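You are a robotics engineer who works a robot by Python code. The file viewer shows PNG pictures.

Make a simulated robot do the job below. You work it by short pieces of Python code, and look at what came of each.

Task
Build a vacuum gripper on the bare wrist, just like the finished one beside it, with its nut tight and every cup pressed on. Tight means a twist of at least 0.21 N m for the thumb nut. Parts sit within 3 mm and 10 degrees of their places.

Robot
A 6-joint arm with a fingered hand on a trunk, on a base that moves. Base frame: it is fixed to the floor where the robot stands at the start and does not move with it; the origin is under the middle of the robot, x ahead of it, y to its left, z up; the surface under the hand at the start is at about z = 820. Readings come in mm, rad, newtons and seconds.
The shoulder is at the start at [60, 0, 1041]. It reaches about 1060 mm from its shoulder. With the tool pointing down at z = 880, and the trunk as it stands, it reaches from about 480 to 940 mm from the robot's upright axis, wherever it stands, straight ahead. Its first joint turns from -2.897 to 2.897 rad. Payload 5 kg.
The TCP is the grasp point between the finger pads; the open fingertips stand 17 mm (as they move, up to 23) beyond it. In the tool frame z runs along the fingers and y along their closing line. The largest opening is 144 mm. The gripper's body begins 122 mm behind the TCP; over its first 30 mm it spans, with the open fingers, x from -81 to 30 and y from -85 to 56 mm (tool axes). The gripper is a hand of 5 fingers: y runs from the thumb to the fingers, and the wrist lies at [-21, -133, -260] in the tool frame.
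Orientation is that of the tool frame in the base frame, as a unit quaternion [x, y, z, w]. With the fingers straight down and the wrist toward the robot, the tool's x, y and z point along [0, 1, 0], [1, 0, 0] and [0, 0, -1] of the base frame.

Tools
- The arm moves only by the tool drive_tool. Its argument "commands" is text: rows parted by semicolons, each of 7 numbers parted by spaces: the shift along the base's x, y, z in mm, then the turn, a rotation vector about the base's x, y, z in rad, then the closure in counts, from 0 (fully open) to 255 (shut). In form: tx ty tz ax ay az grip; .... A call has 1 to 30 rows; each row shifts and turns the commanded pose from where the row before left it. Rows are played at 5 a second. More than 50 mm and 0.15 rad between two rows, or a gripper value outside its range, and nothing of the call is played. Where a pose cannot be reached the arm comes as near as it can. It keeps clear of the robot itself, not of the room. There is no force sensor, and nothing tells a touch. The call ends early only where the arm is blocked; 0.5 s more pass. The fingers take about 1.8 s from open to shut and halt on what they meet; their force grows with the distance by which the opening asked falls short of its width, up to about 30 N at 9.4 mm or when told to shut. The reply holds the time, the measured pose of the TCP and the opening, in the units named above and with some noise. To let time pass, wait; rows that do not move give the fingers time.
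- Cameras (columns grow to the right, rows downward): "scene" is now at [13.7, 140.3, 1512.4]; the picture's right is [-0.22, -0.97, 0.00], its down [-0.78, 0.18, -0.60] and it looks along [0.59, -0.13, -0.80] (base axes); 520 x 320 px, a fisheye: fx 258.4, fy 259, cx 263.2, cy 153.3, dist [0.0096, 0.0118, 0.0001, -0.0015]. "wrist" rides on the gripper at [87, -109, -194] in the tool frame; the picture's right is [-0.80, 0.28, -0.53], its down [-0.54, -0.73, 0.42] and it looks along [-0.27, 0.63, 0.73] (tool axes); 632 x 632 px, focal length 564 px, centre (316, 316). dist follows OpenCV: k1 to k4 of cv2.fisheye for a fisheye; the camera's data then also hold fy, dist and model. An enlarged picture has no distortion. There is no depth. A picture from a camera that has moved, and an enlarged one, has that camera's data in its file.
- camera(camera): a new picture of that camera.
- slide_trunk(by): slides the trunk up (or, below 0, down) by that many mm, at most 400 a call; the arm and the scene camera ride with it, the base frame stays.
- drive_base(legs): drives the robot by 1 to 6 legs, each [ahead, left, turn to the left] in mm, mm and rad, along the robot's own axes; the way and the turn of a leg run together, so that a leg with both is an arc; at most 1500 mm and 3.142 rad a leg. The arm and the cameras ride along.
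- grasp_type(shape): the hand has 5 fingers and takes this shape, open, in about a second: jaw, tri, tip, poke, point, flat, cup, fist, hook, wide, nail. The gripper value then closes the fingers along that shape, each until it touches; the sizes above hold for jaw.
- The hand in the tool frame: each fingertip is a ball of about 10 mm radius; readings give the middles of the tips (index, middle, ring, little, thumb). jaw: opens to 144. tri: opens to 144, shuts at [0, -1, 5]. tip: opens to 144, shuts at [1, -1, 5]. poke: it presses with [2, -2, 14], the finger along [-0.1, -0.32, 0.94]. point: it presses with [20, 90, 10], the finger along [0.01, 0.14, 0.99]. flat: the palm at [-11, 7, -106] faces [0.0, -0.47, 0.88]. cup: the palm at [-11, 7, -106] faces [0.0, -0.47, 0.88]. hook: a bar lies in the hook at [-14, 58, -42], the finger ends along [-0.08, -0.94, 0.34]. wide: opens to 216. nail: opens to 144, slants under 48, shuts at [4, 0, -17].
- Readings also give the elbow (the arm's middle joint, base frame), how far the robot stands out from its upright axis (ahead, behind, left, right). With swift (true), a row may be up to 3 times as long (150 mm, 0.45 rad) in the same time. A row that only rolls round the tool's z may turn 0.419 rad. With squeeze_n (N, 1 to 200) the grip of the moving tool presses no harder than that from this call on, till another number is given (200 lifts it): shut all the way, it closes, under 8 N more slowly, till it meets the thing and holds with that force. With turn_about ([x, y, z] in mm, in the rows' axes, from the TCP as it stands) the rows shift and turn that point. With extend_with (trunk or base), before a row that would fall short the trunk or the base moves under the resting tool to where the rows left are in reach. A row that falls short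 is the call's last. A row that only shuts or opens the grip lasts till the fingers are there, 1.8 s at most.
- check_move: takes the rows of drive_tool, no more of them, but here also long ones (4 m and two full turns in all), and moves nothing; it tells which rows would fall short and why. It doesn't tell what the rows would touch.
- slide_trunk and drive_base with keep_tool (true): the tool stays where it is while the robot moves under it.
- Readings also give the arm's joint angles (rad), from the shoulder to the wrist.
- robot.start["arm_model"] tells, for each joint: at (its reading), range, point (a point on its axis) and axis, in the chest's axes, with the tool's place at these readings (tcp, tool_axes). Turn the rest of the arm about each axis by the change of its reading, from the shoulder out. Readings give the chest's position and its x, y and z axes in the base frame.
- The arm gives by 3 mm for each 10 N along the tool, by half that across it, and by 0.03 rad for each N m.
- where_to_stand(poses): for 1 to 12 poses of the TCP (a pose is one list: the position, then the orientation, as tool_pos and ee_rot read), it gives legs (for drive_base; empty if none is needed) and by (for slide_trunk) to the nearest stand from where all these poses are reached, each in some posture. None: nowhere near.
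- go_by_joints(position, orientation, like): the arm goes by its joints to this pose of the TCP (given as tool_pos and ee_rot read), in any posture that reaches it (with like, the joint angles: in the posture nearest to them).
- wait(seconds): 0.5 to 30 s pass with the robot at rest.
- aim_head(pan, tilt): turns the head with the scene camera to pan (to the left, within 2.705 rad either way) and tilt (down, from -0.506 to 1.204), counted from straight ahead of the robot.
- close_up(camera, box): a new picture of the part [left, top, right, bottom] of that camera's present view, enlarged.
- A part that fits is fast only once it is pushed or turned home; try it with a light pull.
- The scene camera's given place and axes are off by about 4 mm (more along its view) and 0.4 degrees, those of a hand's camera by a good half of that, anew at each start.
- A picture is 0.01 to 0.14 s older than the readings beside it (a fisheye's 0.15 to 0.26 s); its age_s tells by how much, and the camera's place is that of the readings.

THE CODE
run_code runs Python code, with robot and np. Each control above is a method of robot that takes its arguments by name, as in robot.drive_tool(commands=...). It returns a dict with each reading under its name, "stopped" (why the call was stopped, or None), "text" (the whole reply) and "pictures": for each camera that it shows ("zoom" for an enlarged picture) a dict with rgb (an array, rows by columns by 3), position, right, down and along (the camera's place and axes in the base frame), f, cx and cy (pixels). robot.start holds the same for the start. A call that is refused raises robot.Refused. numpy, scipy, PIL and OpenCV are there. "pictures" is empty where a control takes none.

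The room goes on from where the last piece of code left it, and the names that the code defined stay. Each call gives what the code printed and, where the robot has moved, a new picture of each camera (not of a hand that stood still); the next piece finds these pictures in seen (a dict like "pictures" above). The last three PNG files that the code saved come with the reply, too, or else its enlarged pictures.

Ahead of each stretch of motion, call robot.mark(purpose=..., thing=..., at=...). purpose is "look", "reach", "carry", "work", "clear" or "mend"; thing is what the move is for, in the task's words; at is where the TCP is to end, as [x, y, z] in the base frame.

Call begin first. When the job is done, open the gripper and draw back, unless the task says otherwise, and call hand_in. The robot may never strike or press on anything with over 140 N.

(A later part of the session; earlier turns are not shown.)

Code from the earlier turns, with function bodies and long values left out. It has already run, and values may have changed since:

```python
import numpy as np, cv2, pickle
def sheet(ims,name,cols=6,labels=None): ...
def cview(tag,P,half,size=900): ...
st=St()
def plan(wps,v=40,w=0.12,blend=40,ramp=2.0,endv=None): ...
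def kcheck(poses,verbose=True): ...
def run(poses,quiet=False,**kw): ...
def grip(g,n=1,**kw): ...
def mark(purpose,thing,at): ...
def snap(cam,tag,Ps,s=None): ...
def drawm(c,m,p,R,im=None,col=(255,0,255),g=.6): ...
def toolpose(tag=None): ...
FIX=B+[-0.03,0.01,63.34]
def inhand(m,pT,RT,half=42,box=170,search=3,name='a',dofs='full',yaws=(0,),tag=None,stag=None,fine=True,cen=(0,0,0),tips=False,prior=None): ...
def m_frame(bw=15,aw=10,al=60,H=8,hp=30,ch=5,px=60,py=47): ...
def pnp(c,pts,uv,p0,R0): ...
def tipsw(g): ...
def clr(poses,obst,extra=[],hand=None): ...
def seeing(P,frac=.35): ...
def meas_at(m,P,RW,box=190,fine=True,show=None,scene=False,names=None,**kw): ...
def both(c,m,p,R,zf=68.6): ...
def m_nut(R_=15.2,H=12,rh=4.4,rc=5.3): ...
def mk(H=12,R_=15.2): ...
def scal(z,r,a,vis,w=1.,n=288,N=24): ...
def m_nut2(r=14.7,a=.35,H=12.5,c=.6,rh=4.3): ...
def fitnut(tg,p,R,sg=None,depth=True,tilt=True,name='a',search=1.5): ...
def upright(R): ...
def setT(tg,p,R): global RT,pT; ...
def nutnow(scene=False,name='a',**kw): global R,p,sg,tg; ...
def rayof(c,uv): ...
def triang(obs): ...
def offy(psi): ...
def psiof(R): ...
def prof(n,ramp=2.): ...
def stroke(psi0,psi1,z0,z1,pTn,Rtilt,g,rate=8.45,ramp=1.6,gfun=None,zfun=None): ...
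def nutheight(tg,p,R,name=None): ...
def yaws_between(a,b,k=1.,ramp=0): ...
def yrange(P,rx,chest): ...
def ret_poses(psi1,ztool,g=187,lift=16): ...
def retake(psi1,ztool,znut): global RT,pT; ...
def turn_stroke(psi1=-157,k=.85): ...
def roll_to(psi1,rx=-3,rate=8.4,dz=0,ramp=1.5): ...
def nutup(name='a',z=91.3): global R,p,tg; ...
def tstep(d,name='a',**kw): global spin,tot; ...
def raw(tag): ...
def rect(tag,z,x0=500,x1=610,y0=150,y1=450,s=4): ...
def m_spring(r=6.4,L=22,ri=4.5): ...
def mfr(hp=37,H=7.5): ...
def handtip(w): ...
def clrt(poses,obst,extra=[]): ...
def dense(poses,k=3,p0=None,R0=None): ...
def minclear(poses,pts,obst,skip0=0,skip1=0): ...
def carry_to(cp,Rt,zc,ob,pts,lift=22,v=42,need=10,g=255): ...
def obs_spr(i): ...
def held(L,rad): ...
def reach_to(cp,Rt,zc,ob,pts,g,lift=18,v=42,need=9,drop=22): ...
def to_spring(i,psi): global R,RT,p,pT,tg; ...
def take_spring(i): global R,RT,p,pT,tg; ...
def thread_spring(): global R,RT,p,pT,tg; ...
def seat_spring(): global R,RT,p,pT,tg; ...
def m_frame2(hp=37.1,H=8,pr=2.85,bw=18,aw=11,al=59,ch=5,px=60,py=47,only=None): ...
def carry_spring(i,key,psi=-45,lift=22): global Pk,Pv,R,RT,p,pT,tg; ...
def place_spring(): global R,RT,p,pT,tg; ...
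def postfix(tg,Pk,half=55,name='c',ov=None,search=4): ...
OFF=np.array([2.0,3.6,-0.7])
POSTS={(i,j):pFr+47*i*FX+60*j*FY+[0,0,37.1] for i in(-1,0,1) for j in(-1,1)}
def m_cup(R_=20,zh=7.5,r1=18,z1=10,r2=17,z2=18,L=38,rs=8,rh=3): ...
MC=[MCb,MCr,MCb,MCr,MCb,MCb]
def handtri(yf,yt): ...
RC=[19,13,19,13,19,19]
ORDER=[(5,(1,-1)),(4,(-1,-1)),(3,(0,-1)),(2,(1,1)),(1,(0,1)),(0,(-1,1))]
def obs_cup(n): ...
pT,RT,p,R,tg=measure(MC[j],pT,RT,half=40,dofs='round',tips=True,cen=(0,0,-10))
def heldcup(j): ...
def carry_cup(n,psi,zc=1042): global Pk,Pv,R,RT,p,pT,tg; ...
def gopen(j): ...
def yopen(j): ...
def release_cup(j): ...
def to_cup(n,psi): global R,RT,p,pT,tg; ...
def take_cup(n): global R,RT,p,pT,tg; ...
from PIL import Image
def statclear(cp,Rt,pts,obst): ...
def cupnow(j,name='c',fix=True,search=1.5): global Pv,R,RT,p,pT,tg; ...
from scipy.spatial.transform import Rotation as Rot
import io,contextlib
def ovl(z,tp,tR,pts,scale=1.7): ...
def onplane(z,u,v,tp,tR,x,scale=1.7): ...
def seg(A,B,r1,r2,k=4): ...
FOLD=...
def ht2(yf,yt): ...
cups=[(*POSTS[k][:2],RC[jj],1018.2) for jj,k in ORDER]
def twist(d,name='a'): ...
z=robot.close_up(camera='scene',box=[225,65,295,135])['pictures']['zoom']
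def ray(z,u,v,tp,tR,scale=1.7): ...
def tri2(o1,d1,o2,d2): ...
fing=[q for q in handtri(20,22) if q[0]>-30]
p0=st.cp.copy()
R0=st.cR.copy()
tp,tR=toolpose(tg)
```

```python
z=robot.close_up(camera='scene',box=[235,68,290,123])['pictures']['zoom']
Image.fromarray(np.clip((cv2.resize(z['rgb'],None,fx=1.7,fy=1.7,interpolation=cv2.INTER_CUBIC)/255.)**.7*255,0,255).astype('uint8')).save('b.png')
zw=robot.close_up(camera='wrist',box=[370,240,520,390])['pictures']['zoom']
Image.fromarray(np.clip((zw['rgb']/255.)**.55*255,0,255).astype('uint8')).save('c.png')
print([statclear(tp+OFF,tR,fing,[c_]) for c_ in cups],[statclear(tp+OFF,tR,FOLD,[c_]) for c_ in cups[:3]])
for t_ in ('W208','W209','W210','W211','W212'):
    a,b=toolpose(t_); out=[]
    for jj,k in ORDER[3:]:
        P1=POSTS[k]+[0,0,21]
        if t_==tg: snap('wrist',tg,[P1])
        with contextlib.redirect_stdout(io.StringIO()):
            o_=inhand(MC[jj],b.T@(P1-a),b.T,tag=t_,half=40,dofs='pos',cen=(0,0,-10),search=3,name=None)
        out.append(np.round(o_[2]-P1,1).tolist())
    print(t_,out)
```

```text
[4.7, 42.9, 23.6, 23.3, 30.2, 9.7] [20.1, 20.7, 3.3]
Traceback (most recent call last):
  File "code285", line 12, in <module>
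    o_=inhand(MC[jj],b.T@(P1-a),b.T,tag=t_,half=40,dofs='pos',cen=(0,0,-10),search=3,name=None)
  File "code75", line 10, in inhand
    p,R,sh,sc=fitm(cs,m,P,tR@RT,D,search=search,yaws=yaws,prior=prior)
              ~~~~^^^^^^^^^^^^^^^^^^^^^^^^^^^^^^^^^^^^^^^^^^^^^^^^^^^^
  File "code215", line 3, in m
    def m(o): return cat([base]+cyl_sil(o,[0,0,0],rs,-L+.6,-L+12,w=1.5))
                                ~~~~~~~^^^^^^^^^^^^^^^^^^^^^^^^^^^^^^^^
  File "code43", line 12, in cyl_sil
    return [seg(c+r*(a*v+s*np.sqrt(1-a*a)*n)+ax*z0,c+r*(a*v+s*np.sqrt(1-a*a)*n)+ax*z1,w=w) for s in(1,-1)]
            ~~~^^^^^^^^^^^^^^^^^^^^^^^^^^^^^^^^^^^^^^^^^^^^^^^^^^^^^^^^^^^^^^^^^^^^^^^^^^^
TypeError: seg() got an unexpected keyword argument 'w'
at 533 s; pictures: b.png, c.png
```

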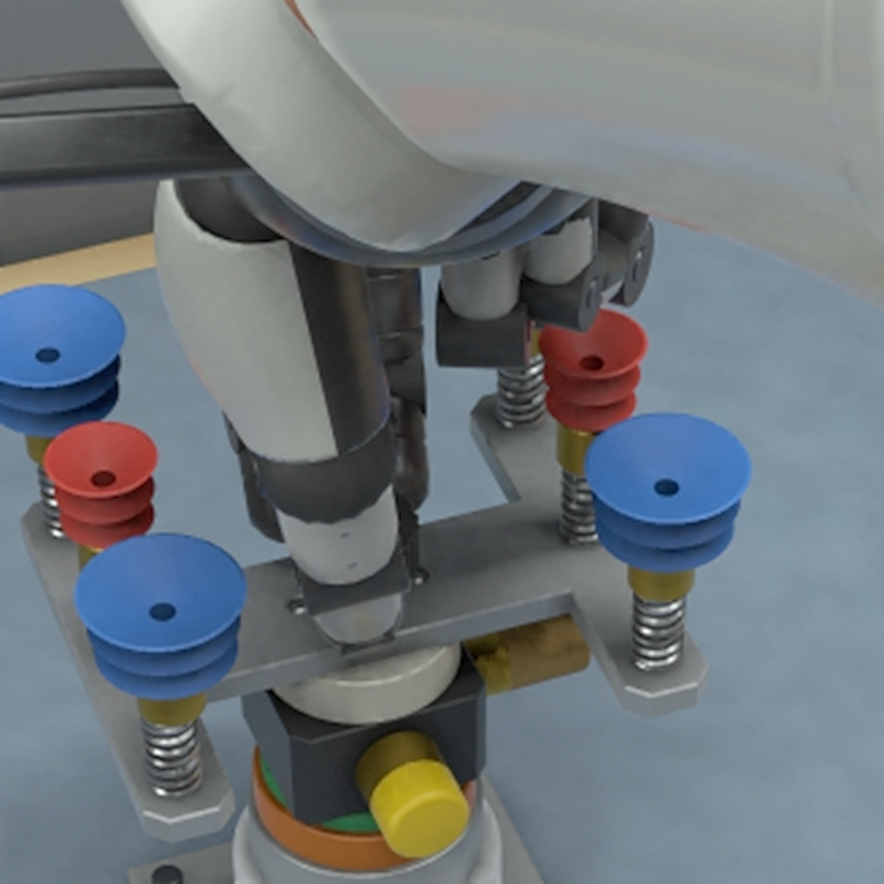

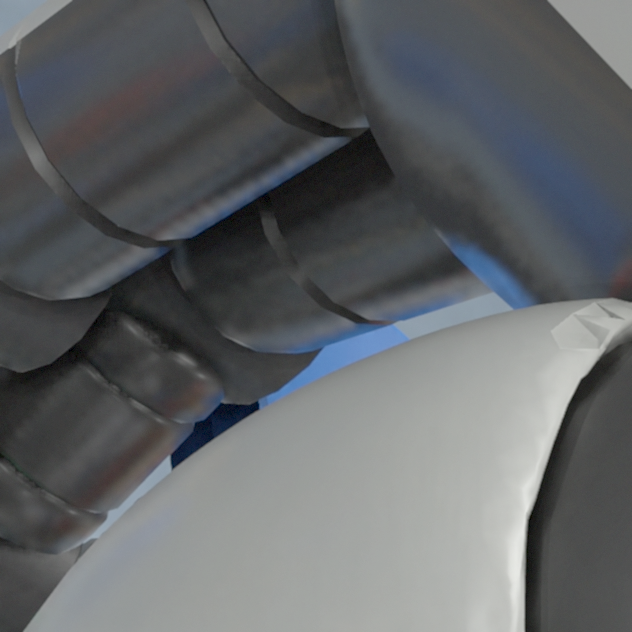

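```python
import linecache
src=None
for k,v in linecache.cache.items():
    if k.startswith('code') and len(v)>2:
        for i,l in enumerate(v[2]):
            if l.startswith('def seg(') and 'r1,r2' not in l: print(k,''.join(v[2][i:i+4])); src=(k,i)
tp,tR=toolpose(tg)
for jj,k in ORDER: print(k,np.round(tR.T@(POSTS[k]+[0,0,21]-tp),1))
```

```text
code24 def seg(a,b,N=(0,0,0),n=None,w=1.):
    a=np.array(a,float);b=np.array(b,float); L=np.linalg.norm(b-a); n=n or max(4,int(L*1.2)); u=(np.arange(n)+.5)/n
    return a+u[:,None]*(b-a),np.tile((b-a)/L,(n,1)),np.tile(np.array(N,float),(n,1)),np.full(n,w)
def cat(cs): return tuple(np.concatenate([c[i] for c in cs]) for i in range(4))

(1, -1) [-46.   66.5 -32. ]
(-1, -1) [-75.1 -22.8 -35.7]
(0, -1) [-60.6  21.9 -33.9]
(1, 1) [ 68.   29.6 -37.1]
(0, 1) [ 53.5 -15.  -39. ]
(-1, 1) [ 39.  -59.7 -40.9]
at 533 s; pictures: none, as the robot has not moved
```

```python
seg3=seg
exec(''.join(linecache.cache[src[0]][2][src[1]:src[1]+3]))
for t_ in ('W207','W208','W209','W210','W211','W212'):
    a,b=toolpose(t_); out=[]; PP=[]
    for jj,k in ORDER[3:]:
        P1=POSTS[k]+[0,0,21]
        if t_==tg: snap('wrist',tg,[P1])
        with contextlib.redirect_stdout(io.StringIO()):
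            o_=inhand(MC[jj],b.T@(P1-a),b.T,tag=t_,half=40,dofs='pos',cen=(0,0,-10),search=3,name=None)
        out.append(np.round(o_[2]-P1,1).tolist()); PP.append(o_[2])
    print(t_,out,'row yaw %.2f'%np.degrees(np.arctan2(*(PP[0]-PP[2])[1::-1])))
c=cview(tg,POSTS[(1,-1)]+[0,0,21],45,800)
im=drawm(c,MC[5],POSTS[(1,-1)]+[0,0,21],np.eye(3)); sheet([np.clip((np.array(im)/255.)**.6*255,0,255).astype('uint8')],'c')
```

```text
W207 [[1.8, 3.1, 2.2], [11.0, -0.3, -13.0], [0.5, 0.2, 0.5]] row yaw 8.90
W208 [[1.8, 3.1, 2.2], [0.7, -0.1, 0.6], [0.5, 0.2, 0.8]] row yaw 8.91
W209 [[2.1, 2.9, 2.2], [1434.4, -254.1, -1942.8], [0.2, 0.5, 0.2]] row yaw 8.56
W210 [[2.2, 0.4, 2.1], [0.5, 0.2, 0.5], [0.5, 0.3, 0.3]] row yaw 7.20
W211 [[2.4, 0.9, 2.1], [0.9, -0.3, -0.3], [0.5, -0.1, -0.2]] row yaw 7.72
W212 [[0.5, -0.4, 0.8], [0.6, -0.3, 0.5], [0.5, -0.1, 0.4]] row yaw 7.09
at 533 s; pictures: c.png
```

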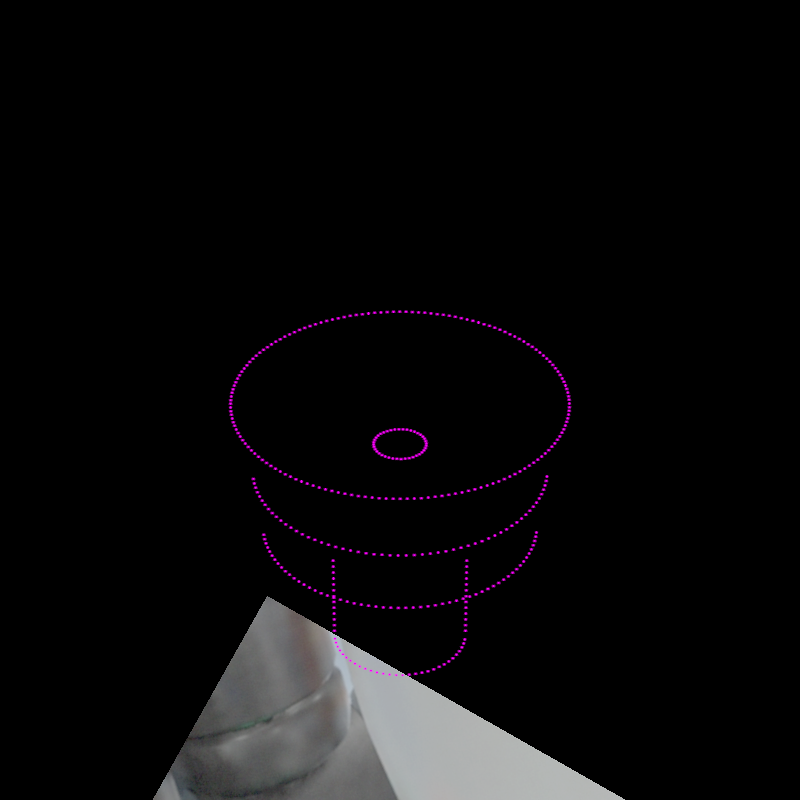

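```python
def prj(z,P,scale=1.7):
    d=np.atleast_2d(P)-np.array(z['position']); w=d@np.array(z['along'])
    return np.c_[z['cx']+z['f']*(d@np.array(z['right']))/w,z['cy']+z['f']*(d@np.array(z['down']))/w]*scale
im=np.clip((cv2.resize(z['rgb'],None,fx=1.7,fy=1.7,interpolation=cv2.INTER_CUBIC)/255.)**.6*255,0,255).astype('uint8')
th=np.linspace(0,2*np.pi,90)
sh=np.array([594,341])-prj(z,POSTS[(0,-1)]+[0,0,21])[0]; print(sh)
for jj,k in ORDER:
    for rr,dz in((RC[jj],21),(6.5,-35)):
        for u,v in prj(z,POSTS[k]+np.c_[rr*np.cos(th),rr*np.sin(th),0*th+dz])+sh: cv2.circle(im,(int(round(u)),int(round(v))),1,(255,0,255),-1)
Image.fromarray(cv2.resize(im[130:560,300:730],None,fx=2,fy=2,interpolation=cv2.INTER_CUBIC)).save('b.png')
```

```text
[10.51  7.5 ]
at 533 s; pictures: b.png
```

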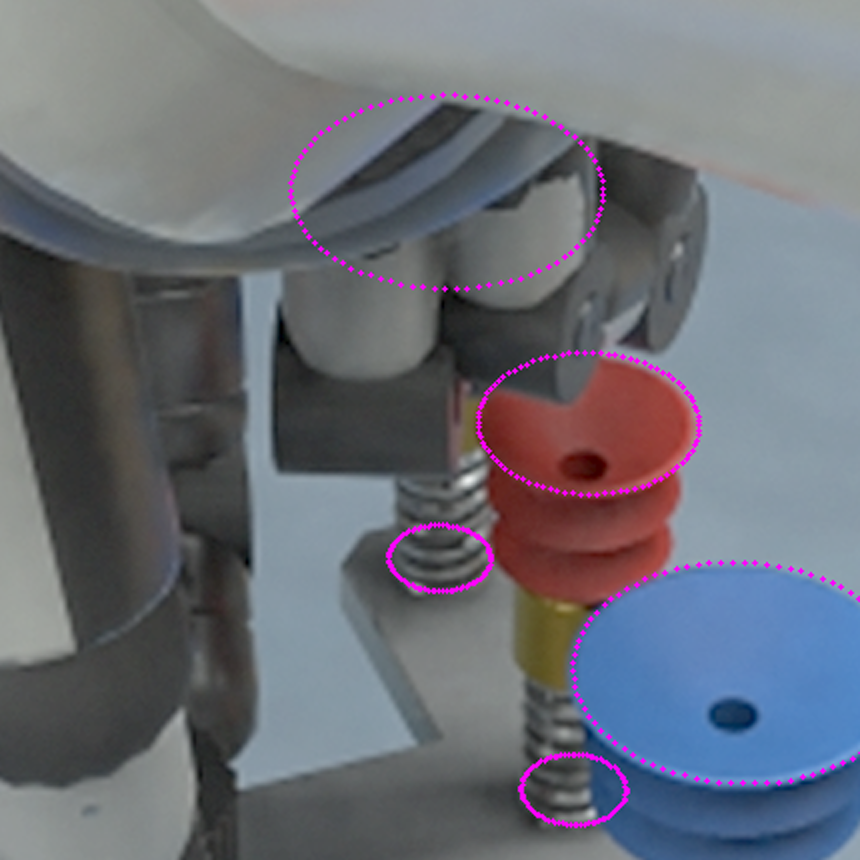

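```python
p0=st.cp.copy(); R0=st.cR.copy(); Rz=lambda d:Rot.from_euler('z',d,degrees=True).as_matrix()
un=[(p0,Rz(4)@R0,255),(p0,Rz(10)@R0,255),(p0,Rz(16)@R0,187),(p0,Rz(19)@R0,187)]
R1=Rz(19)@R0
print([statclear(a,b,ht2(21,22) if g_==255 else ht2(29,31),cups) for a,b,g_ in un],kcheck(un))
for end in ([500,30,1110],[520,30,1110],[480,30,1120]):
    sv=(st.cp,st.cR); st.cp,st.cR=p0,R1
    out=plan([(p0+[0,0,85],None,187),(np.array(end,float),None,0)],v=[22,35],w=.12,blend=[30],ramp=1.5)
    st.cp,st.cR=sv
    out=[(a,b,187 if a[2]<1050 else 0) for a,b,_ in out]
    print(end,[statclear(a,b,ht2(29,31) if g_ else ht2(82,83),cups) for a,b,g_ in out],kcheck(un+out))
```

```text
rows 4 min joint margin 0.47 max dq 0.33 unreached 0 end q [-0.01 -0.03  0.    2.09  0.02  0.44 -0.34]
[2.7, 4.4, 6.7, 8.1] True
rows 13 min joint margin 0.42 max dq 0.33 unreached 0 end q [ 0.   -0.44  0.    2.14 -0.15  0.87 -0.4 ]
[500, 30, 1110] [12.4, 17.1, 22.6, 40.5, 47.8, 55.7, 67.8, 77.4, 79.8] True
rows 13 min joint margin 0.47 max dq 0.33 unreached 0 end q [ 0.   -0.39  0.    2.1  -0.15  0.85 -0.4 ]
[520, 30, 1110] [12.1, 16.5, 21.2, 30.4, 46.5, 53.8, 67.4, 77.6, 82.2] True
rows 14 min joint margin 0.40 max dq 0.33 unreached 0 end q [ 0.   -0.51  0.    2.16 -0.17  0.92 -0.41]
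[480, 30, 1120] [12.2, 16.7, 21.8, 31.7, 46.9, 53.7, 67.0, 77.2, 84.8, 88.7] True
at 533 s; pictures: none, as the robot has not moved
```

```python
mark('clear','thumb nut',np.array([480,30,1120.])-OFF)
r=run(un)
print(st.w)
if st.w<31: r=grip(187,1)
r=run(out)
if st.w<130: r=grip(0,1)
robot.wait(seconds=0.5)
nutup(z=90.7,name='a')
zs=robot.close_up(camera='scene',box=[215,65,300,155])['pictures']['zoom']; zm=robot.close_up(camera='scene',box=[115,60,200,150])['pictures']['zoom']
A=cv2.resize(zs['rgb'],None,fx=1.6,fy=1.6,interpolation=cv2.INTER_CUBIC); B=cv2.resize(zm['rgb'],(A.shape[1],A.shape[0]),interpolation=cv2.INTER_CUBIC)
Image.fromarray(np.hstack([B,A])).save('b.png')
```

```text
t 534.7 stopped None | pos [612.5  27.5 979.6] err [-2.02 -5.49 -1.95] rot err mrad [3.17 0.88 4.48] | w 33.4 g 187
  tips [[14.9, 23.2, 4.5], [-11.9, 26.5, 5.0], [-1.1, -27.9, 2.8]] q [ 0.01 -0.03  0.    2.1   0.05  0.44 -0.39] chest z 1040.2
33.4
t 537.7 stopped None | pos [ 479.1   24.8 1118.2] err [-0.9 -5.2 -1.8] rot err mrad [4.63 2.34 0.17] | w 138.9 g 0
  tips [[12.1, 80.7, 5.7], [-12.3, 82.0, 5.7], [0.0, -82.9, 3.2]] q [ 0.03 -0.5   0.    2.16 -0.14  0.92 -0.45] chest z 1040.3
W213 located by ['b_nl', 'b_nr', 'scr_fr'] per [ 0.51  0.17 -0.68  0.28  0.04 -0.77] chi2 2.9
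W213 nut-FIX [ 0.78 -0.2  90.32] axis [0.0, 0.0, 1.0] spin mod 15: 13.6 sc 1.23 in tool [ -8.6  126.16 145.08] spin in tool 6.3
[[12.1, 80.7, 5.7], [-12.3, 82.0, 5.7], [0.0, -82.9, 3.2]]
at 538 s; pictures: scene, wrist, a.png, b.png
```

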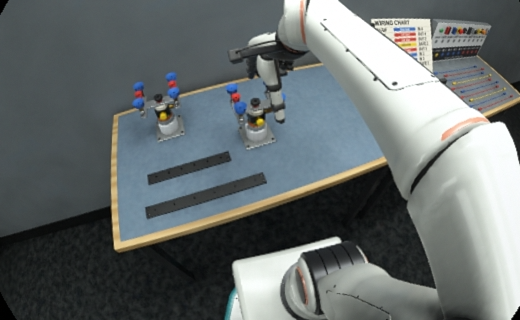

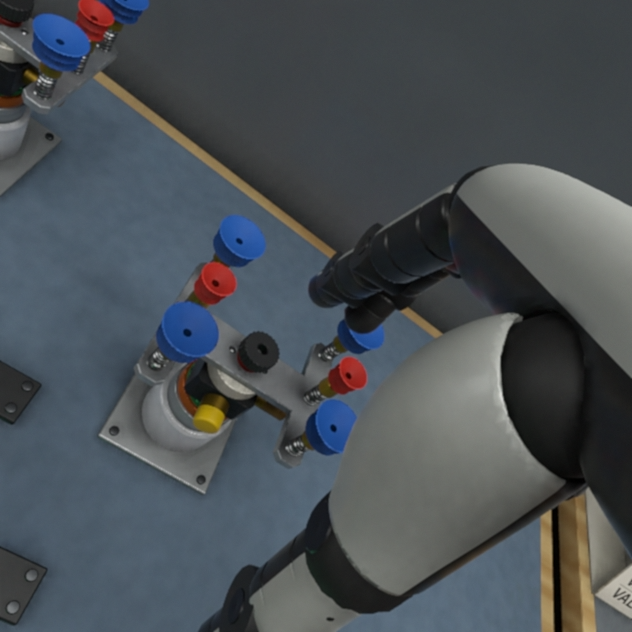

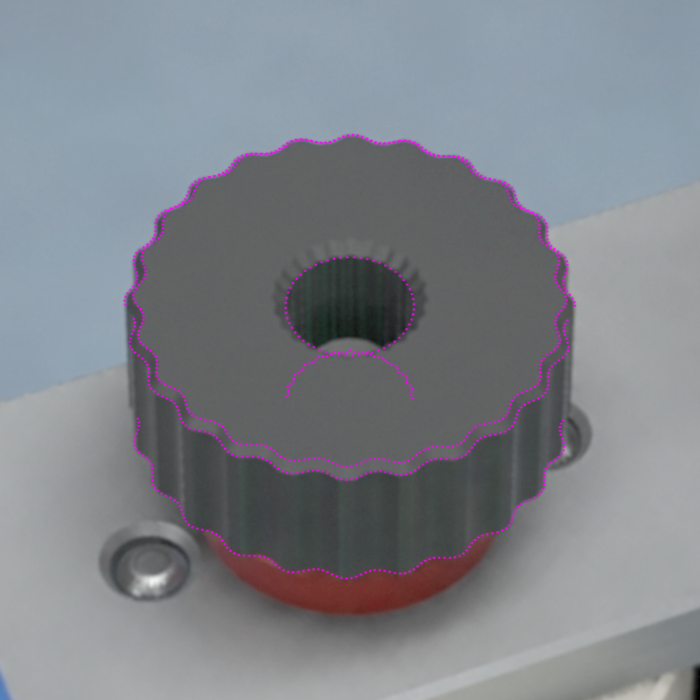

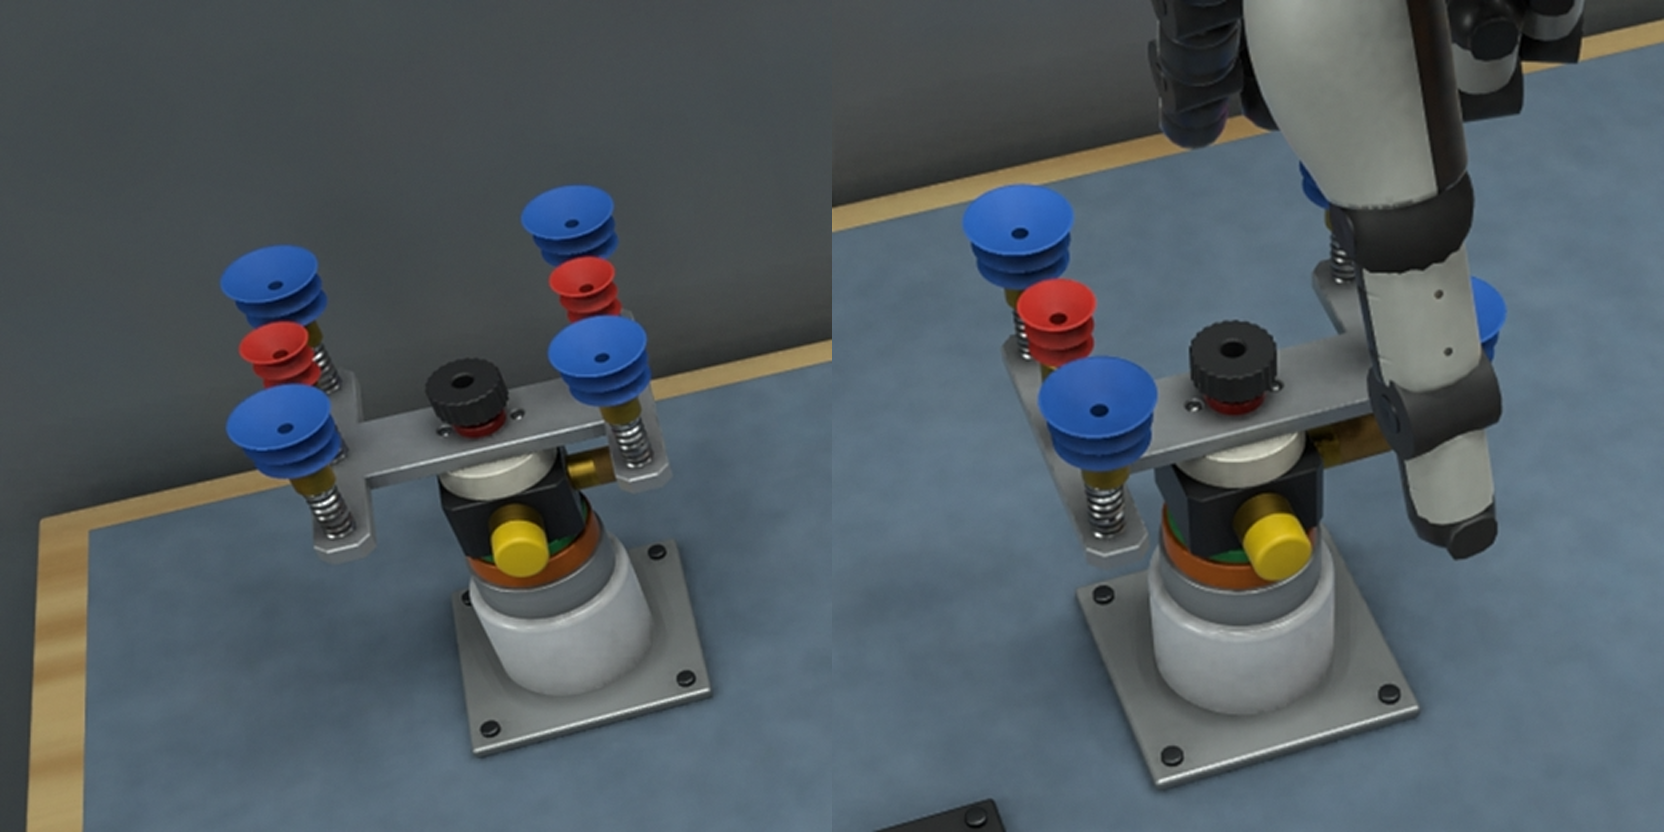

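```python
a,b=toolpose(tg)
for jj,k in ORDER:
    P1=POSTS[k]+[0,0,21]; snap('wrist',tg,[P1])
    with contextlib.redirect_stdout(io.StringIO()):
        o_=inhand(MC[jj],b.T@(P1-a),b.T,tag=tg,half=40,dofs='pos',cen=(0,0,-10),search=2,name=None)
    print(k,RC[jj],np.round(o_[2]-P1,1).tolist())
zw=robot.close_up(camera='wrist',box=[90,200,400,510])['pictures']['zoom']
Image.fromarray(cv2.resize(zw['rgb'],None,fx=1.6,fy=1.6,interpolation=cv2.INTER_CUBIC)).save('a.png')
zw=robot.close_up(camera='wrist',box=[0,0,170,170])['pictures']['zoom']
Image.fromarray(zw['rgb']).save('b.png')
s0=robot.start['pictures']['scene']['rgb']; s1=robot.camera(camera='scene')['pictures']['scene']['rgb']
Image.fromarray(cv2.resize(np.vstack([s0,s1]),None,fx=2,fy=2,interpolation=cv2.INTER_CUBIC)).save('c.png')
```

```text
(1, -1) 19 [-0.1, -0.2, 0.6]
(-1, -1) 19 [-0.2, 0.2, 0.7]
(0, -1) 13 [1.2, -0.7, -0.9]
(1, 1) 19 [0.5, -0.2, 0.5]
(0, 1) 13 [0.8, 0.0, 0.2]
(-1, 1) 19 [0.7, 0.2, 0.2]
at 538 s; pictures: a.png, b.png, c.png
```

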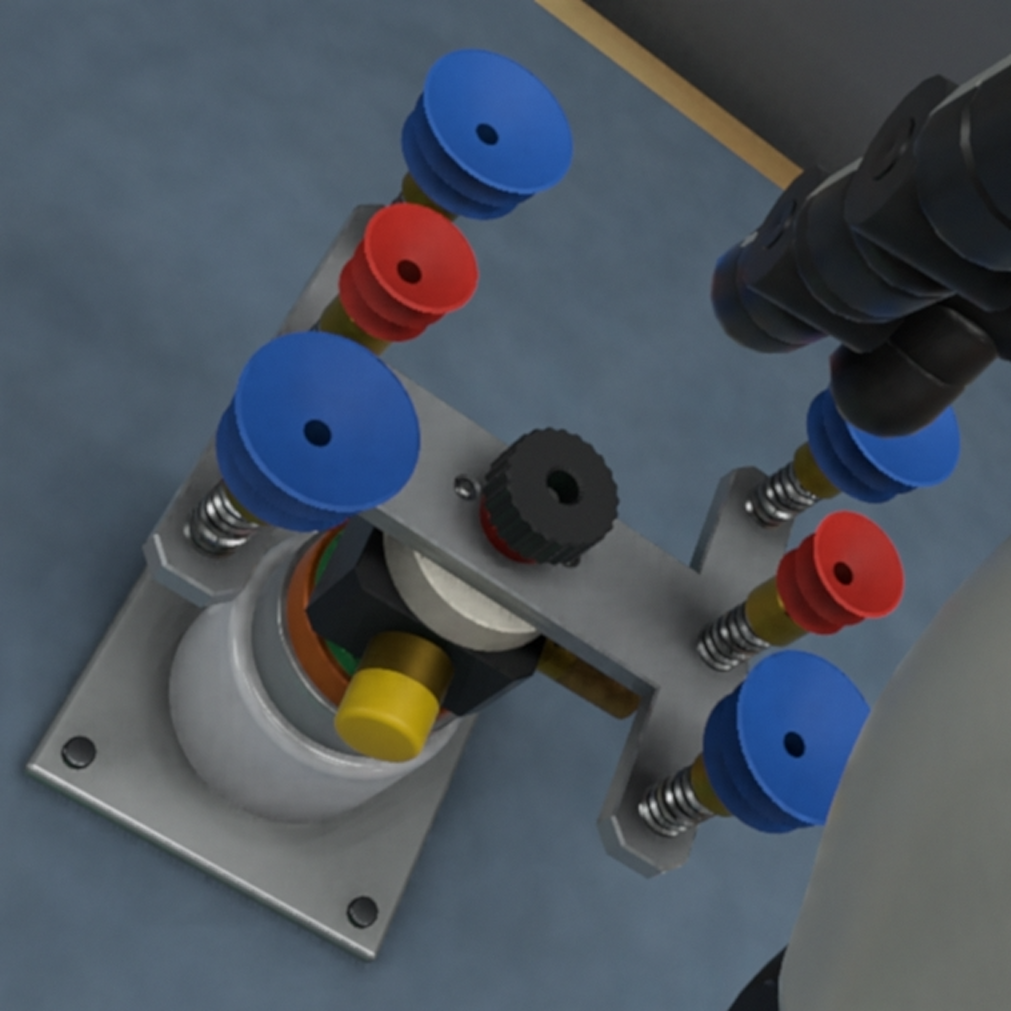

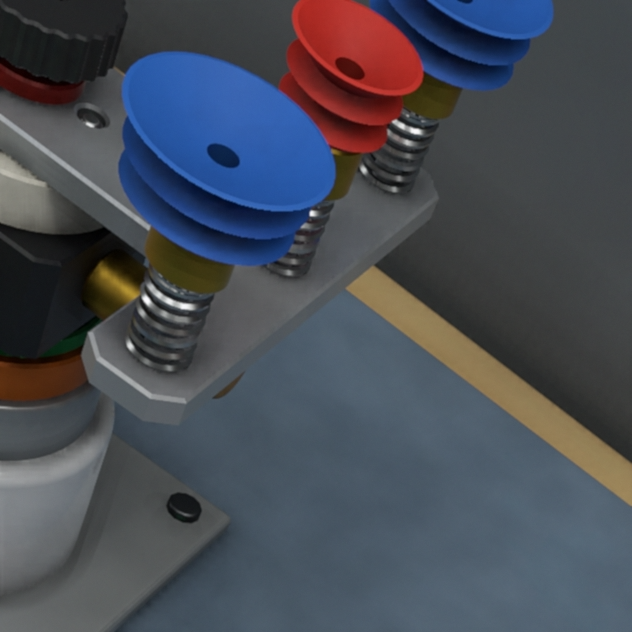

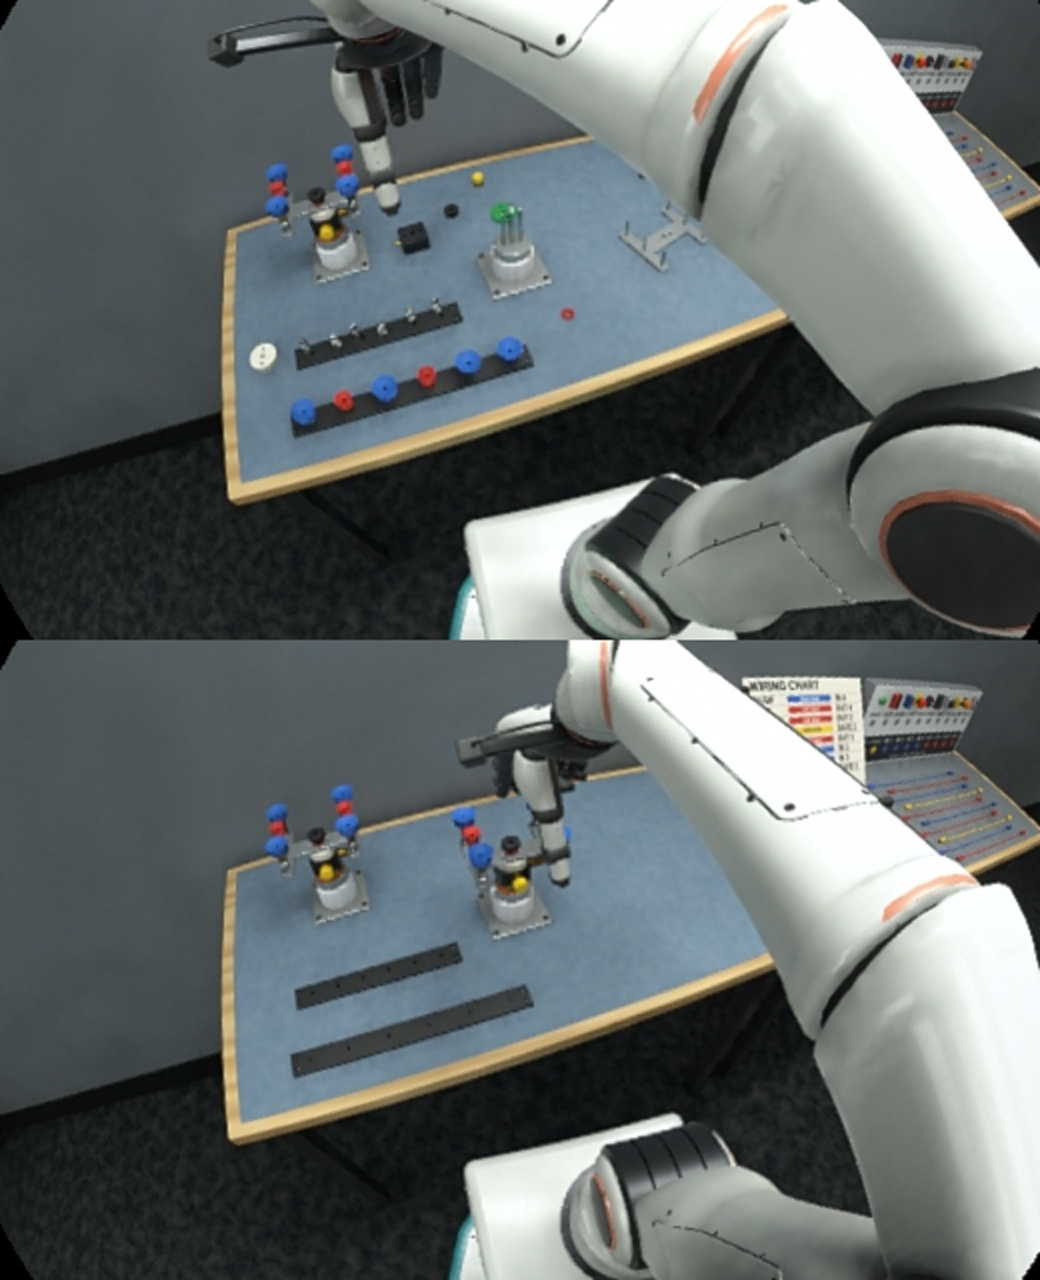

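Request:
hand_in()

```text
Handed in.
```

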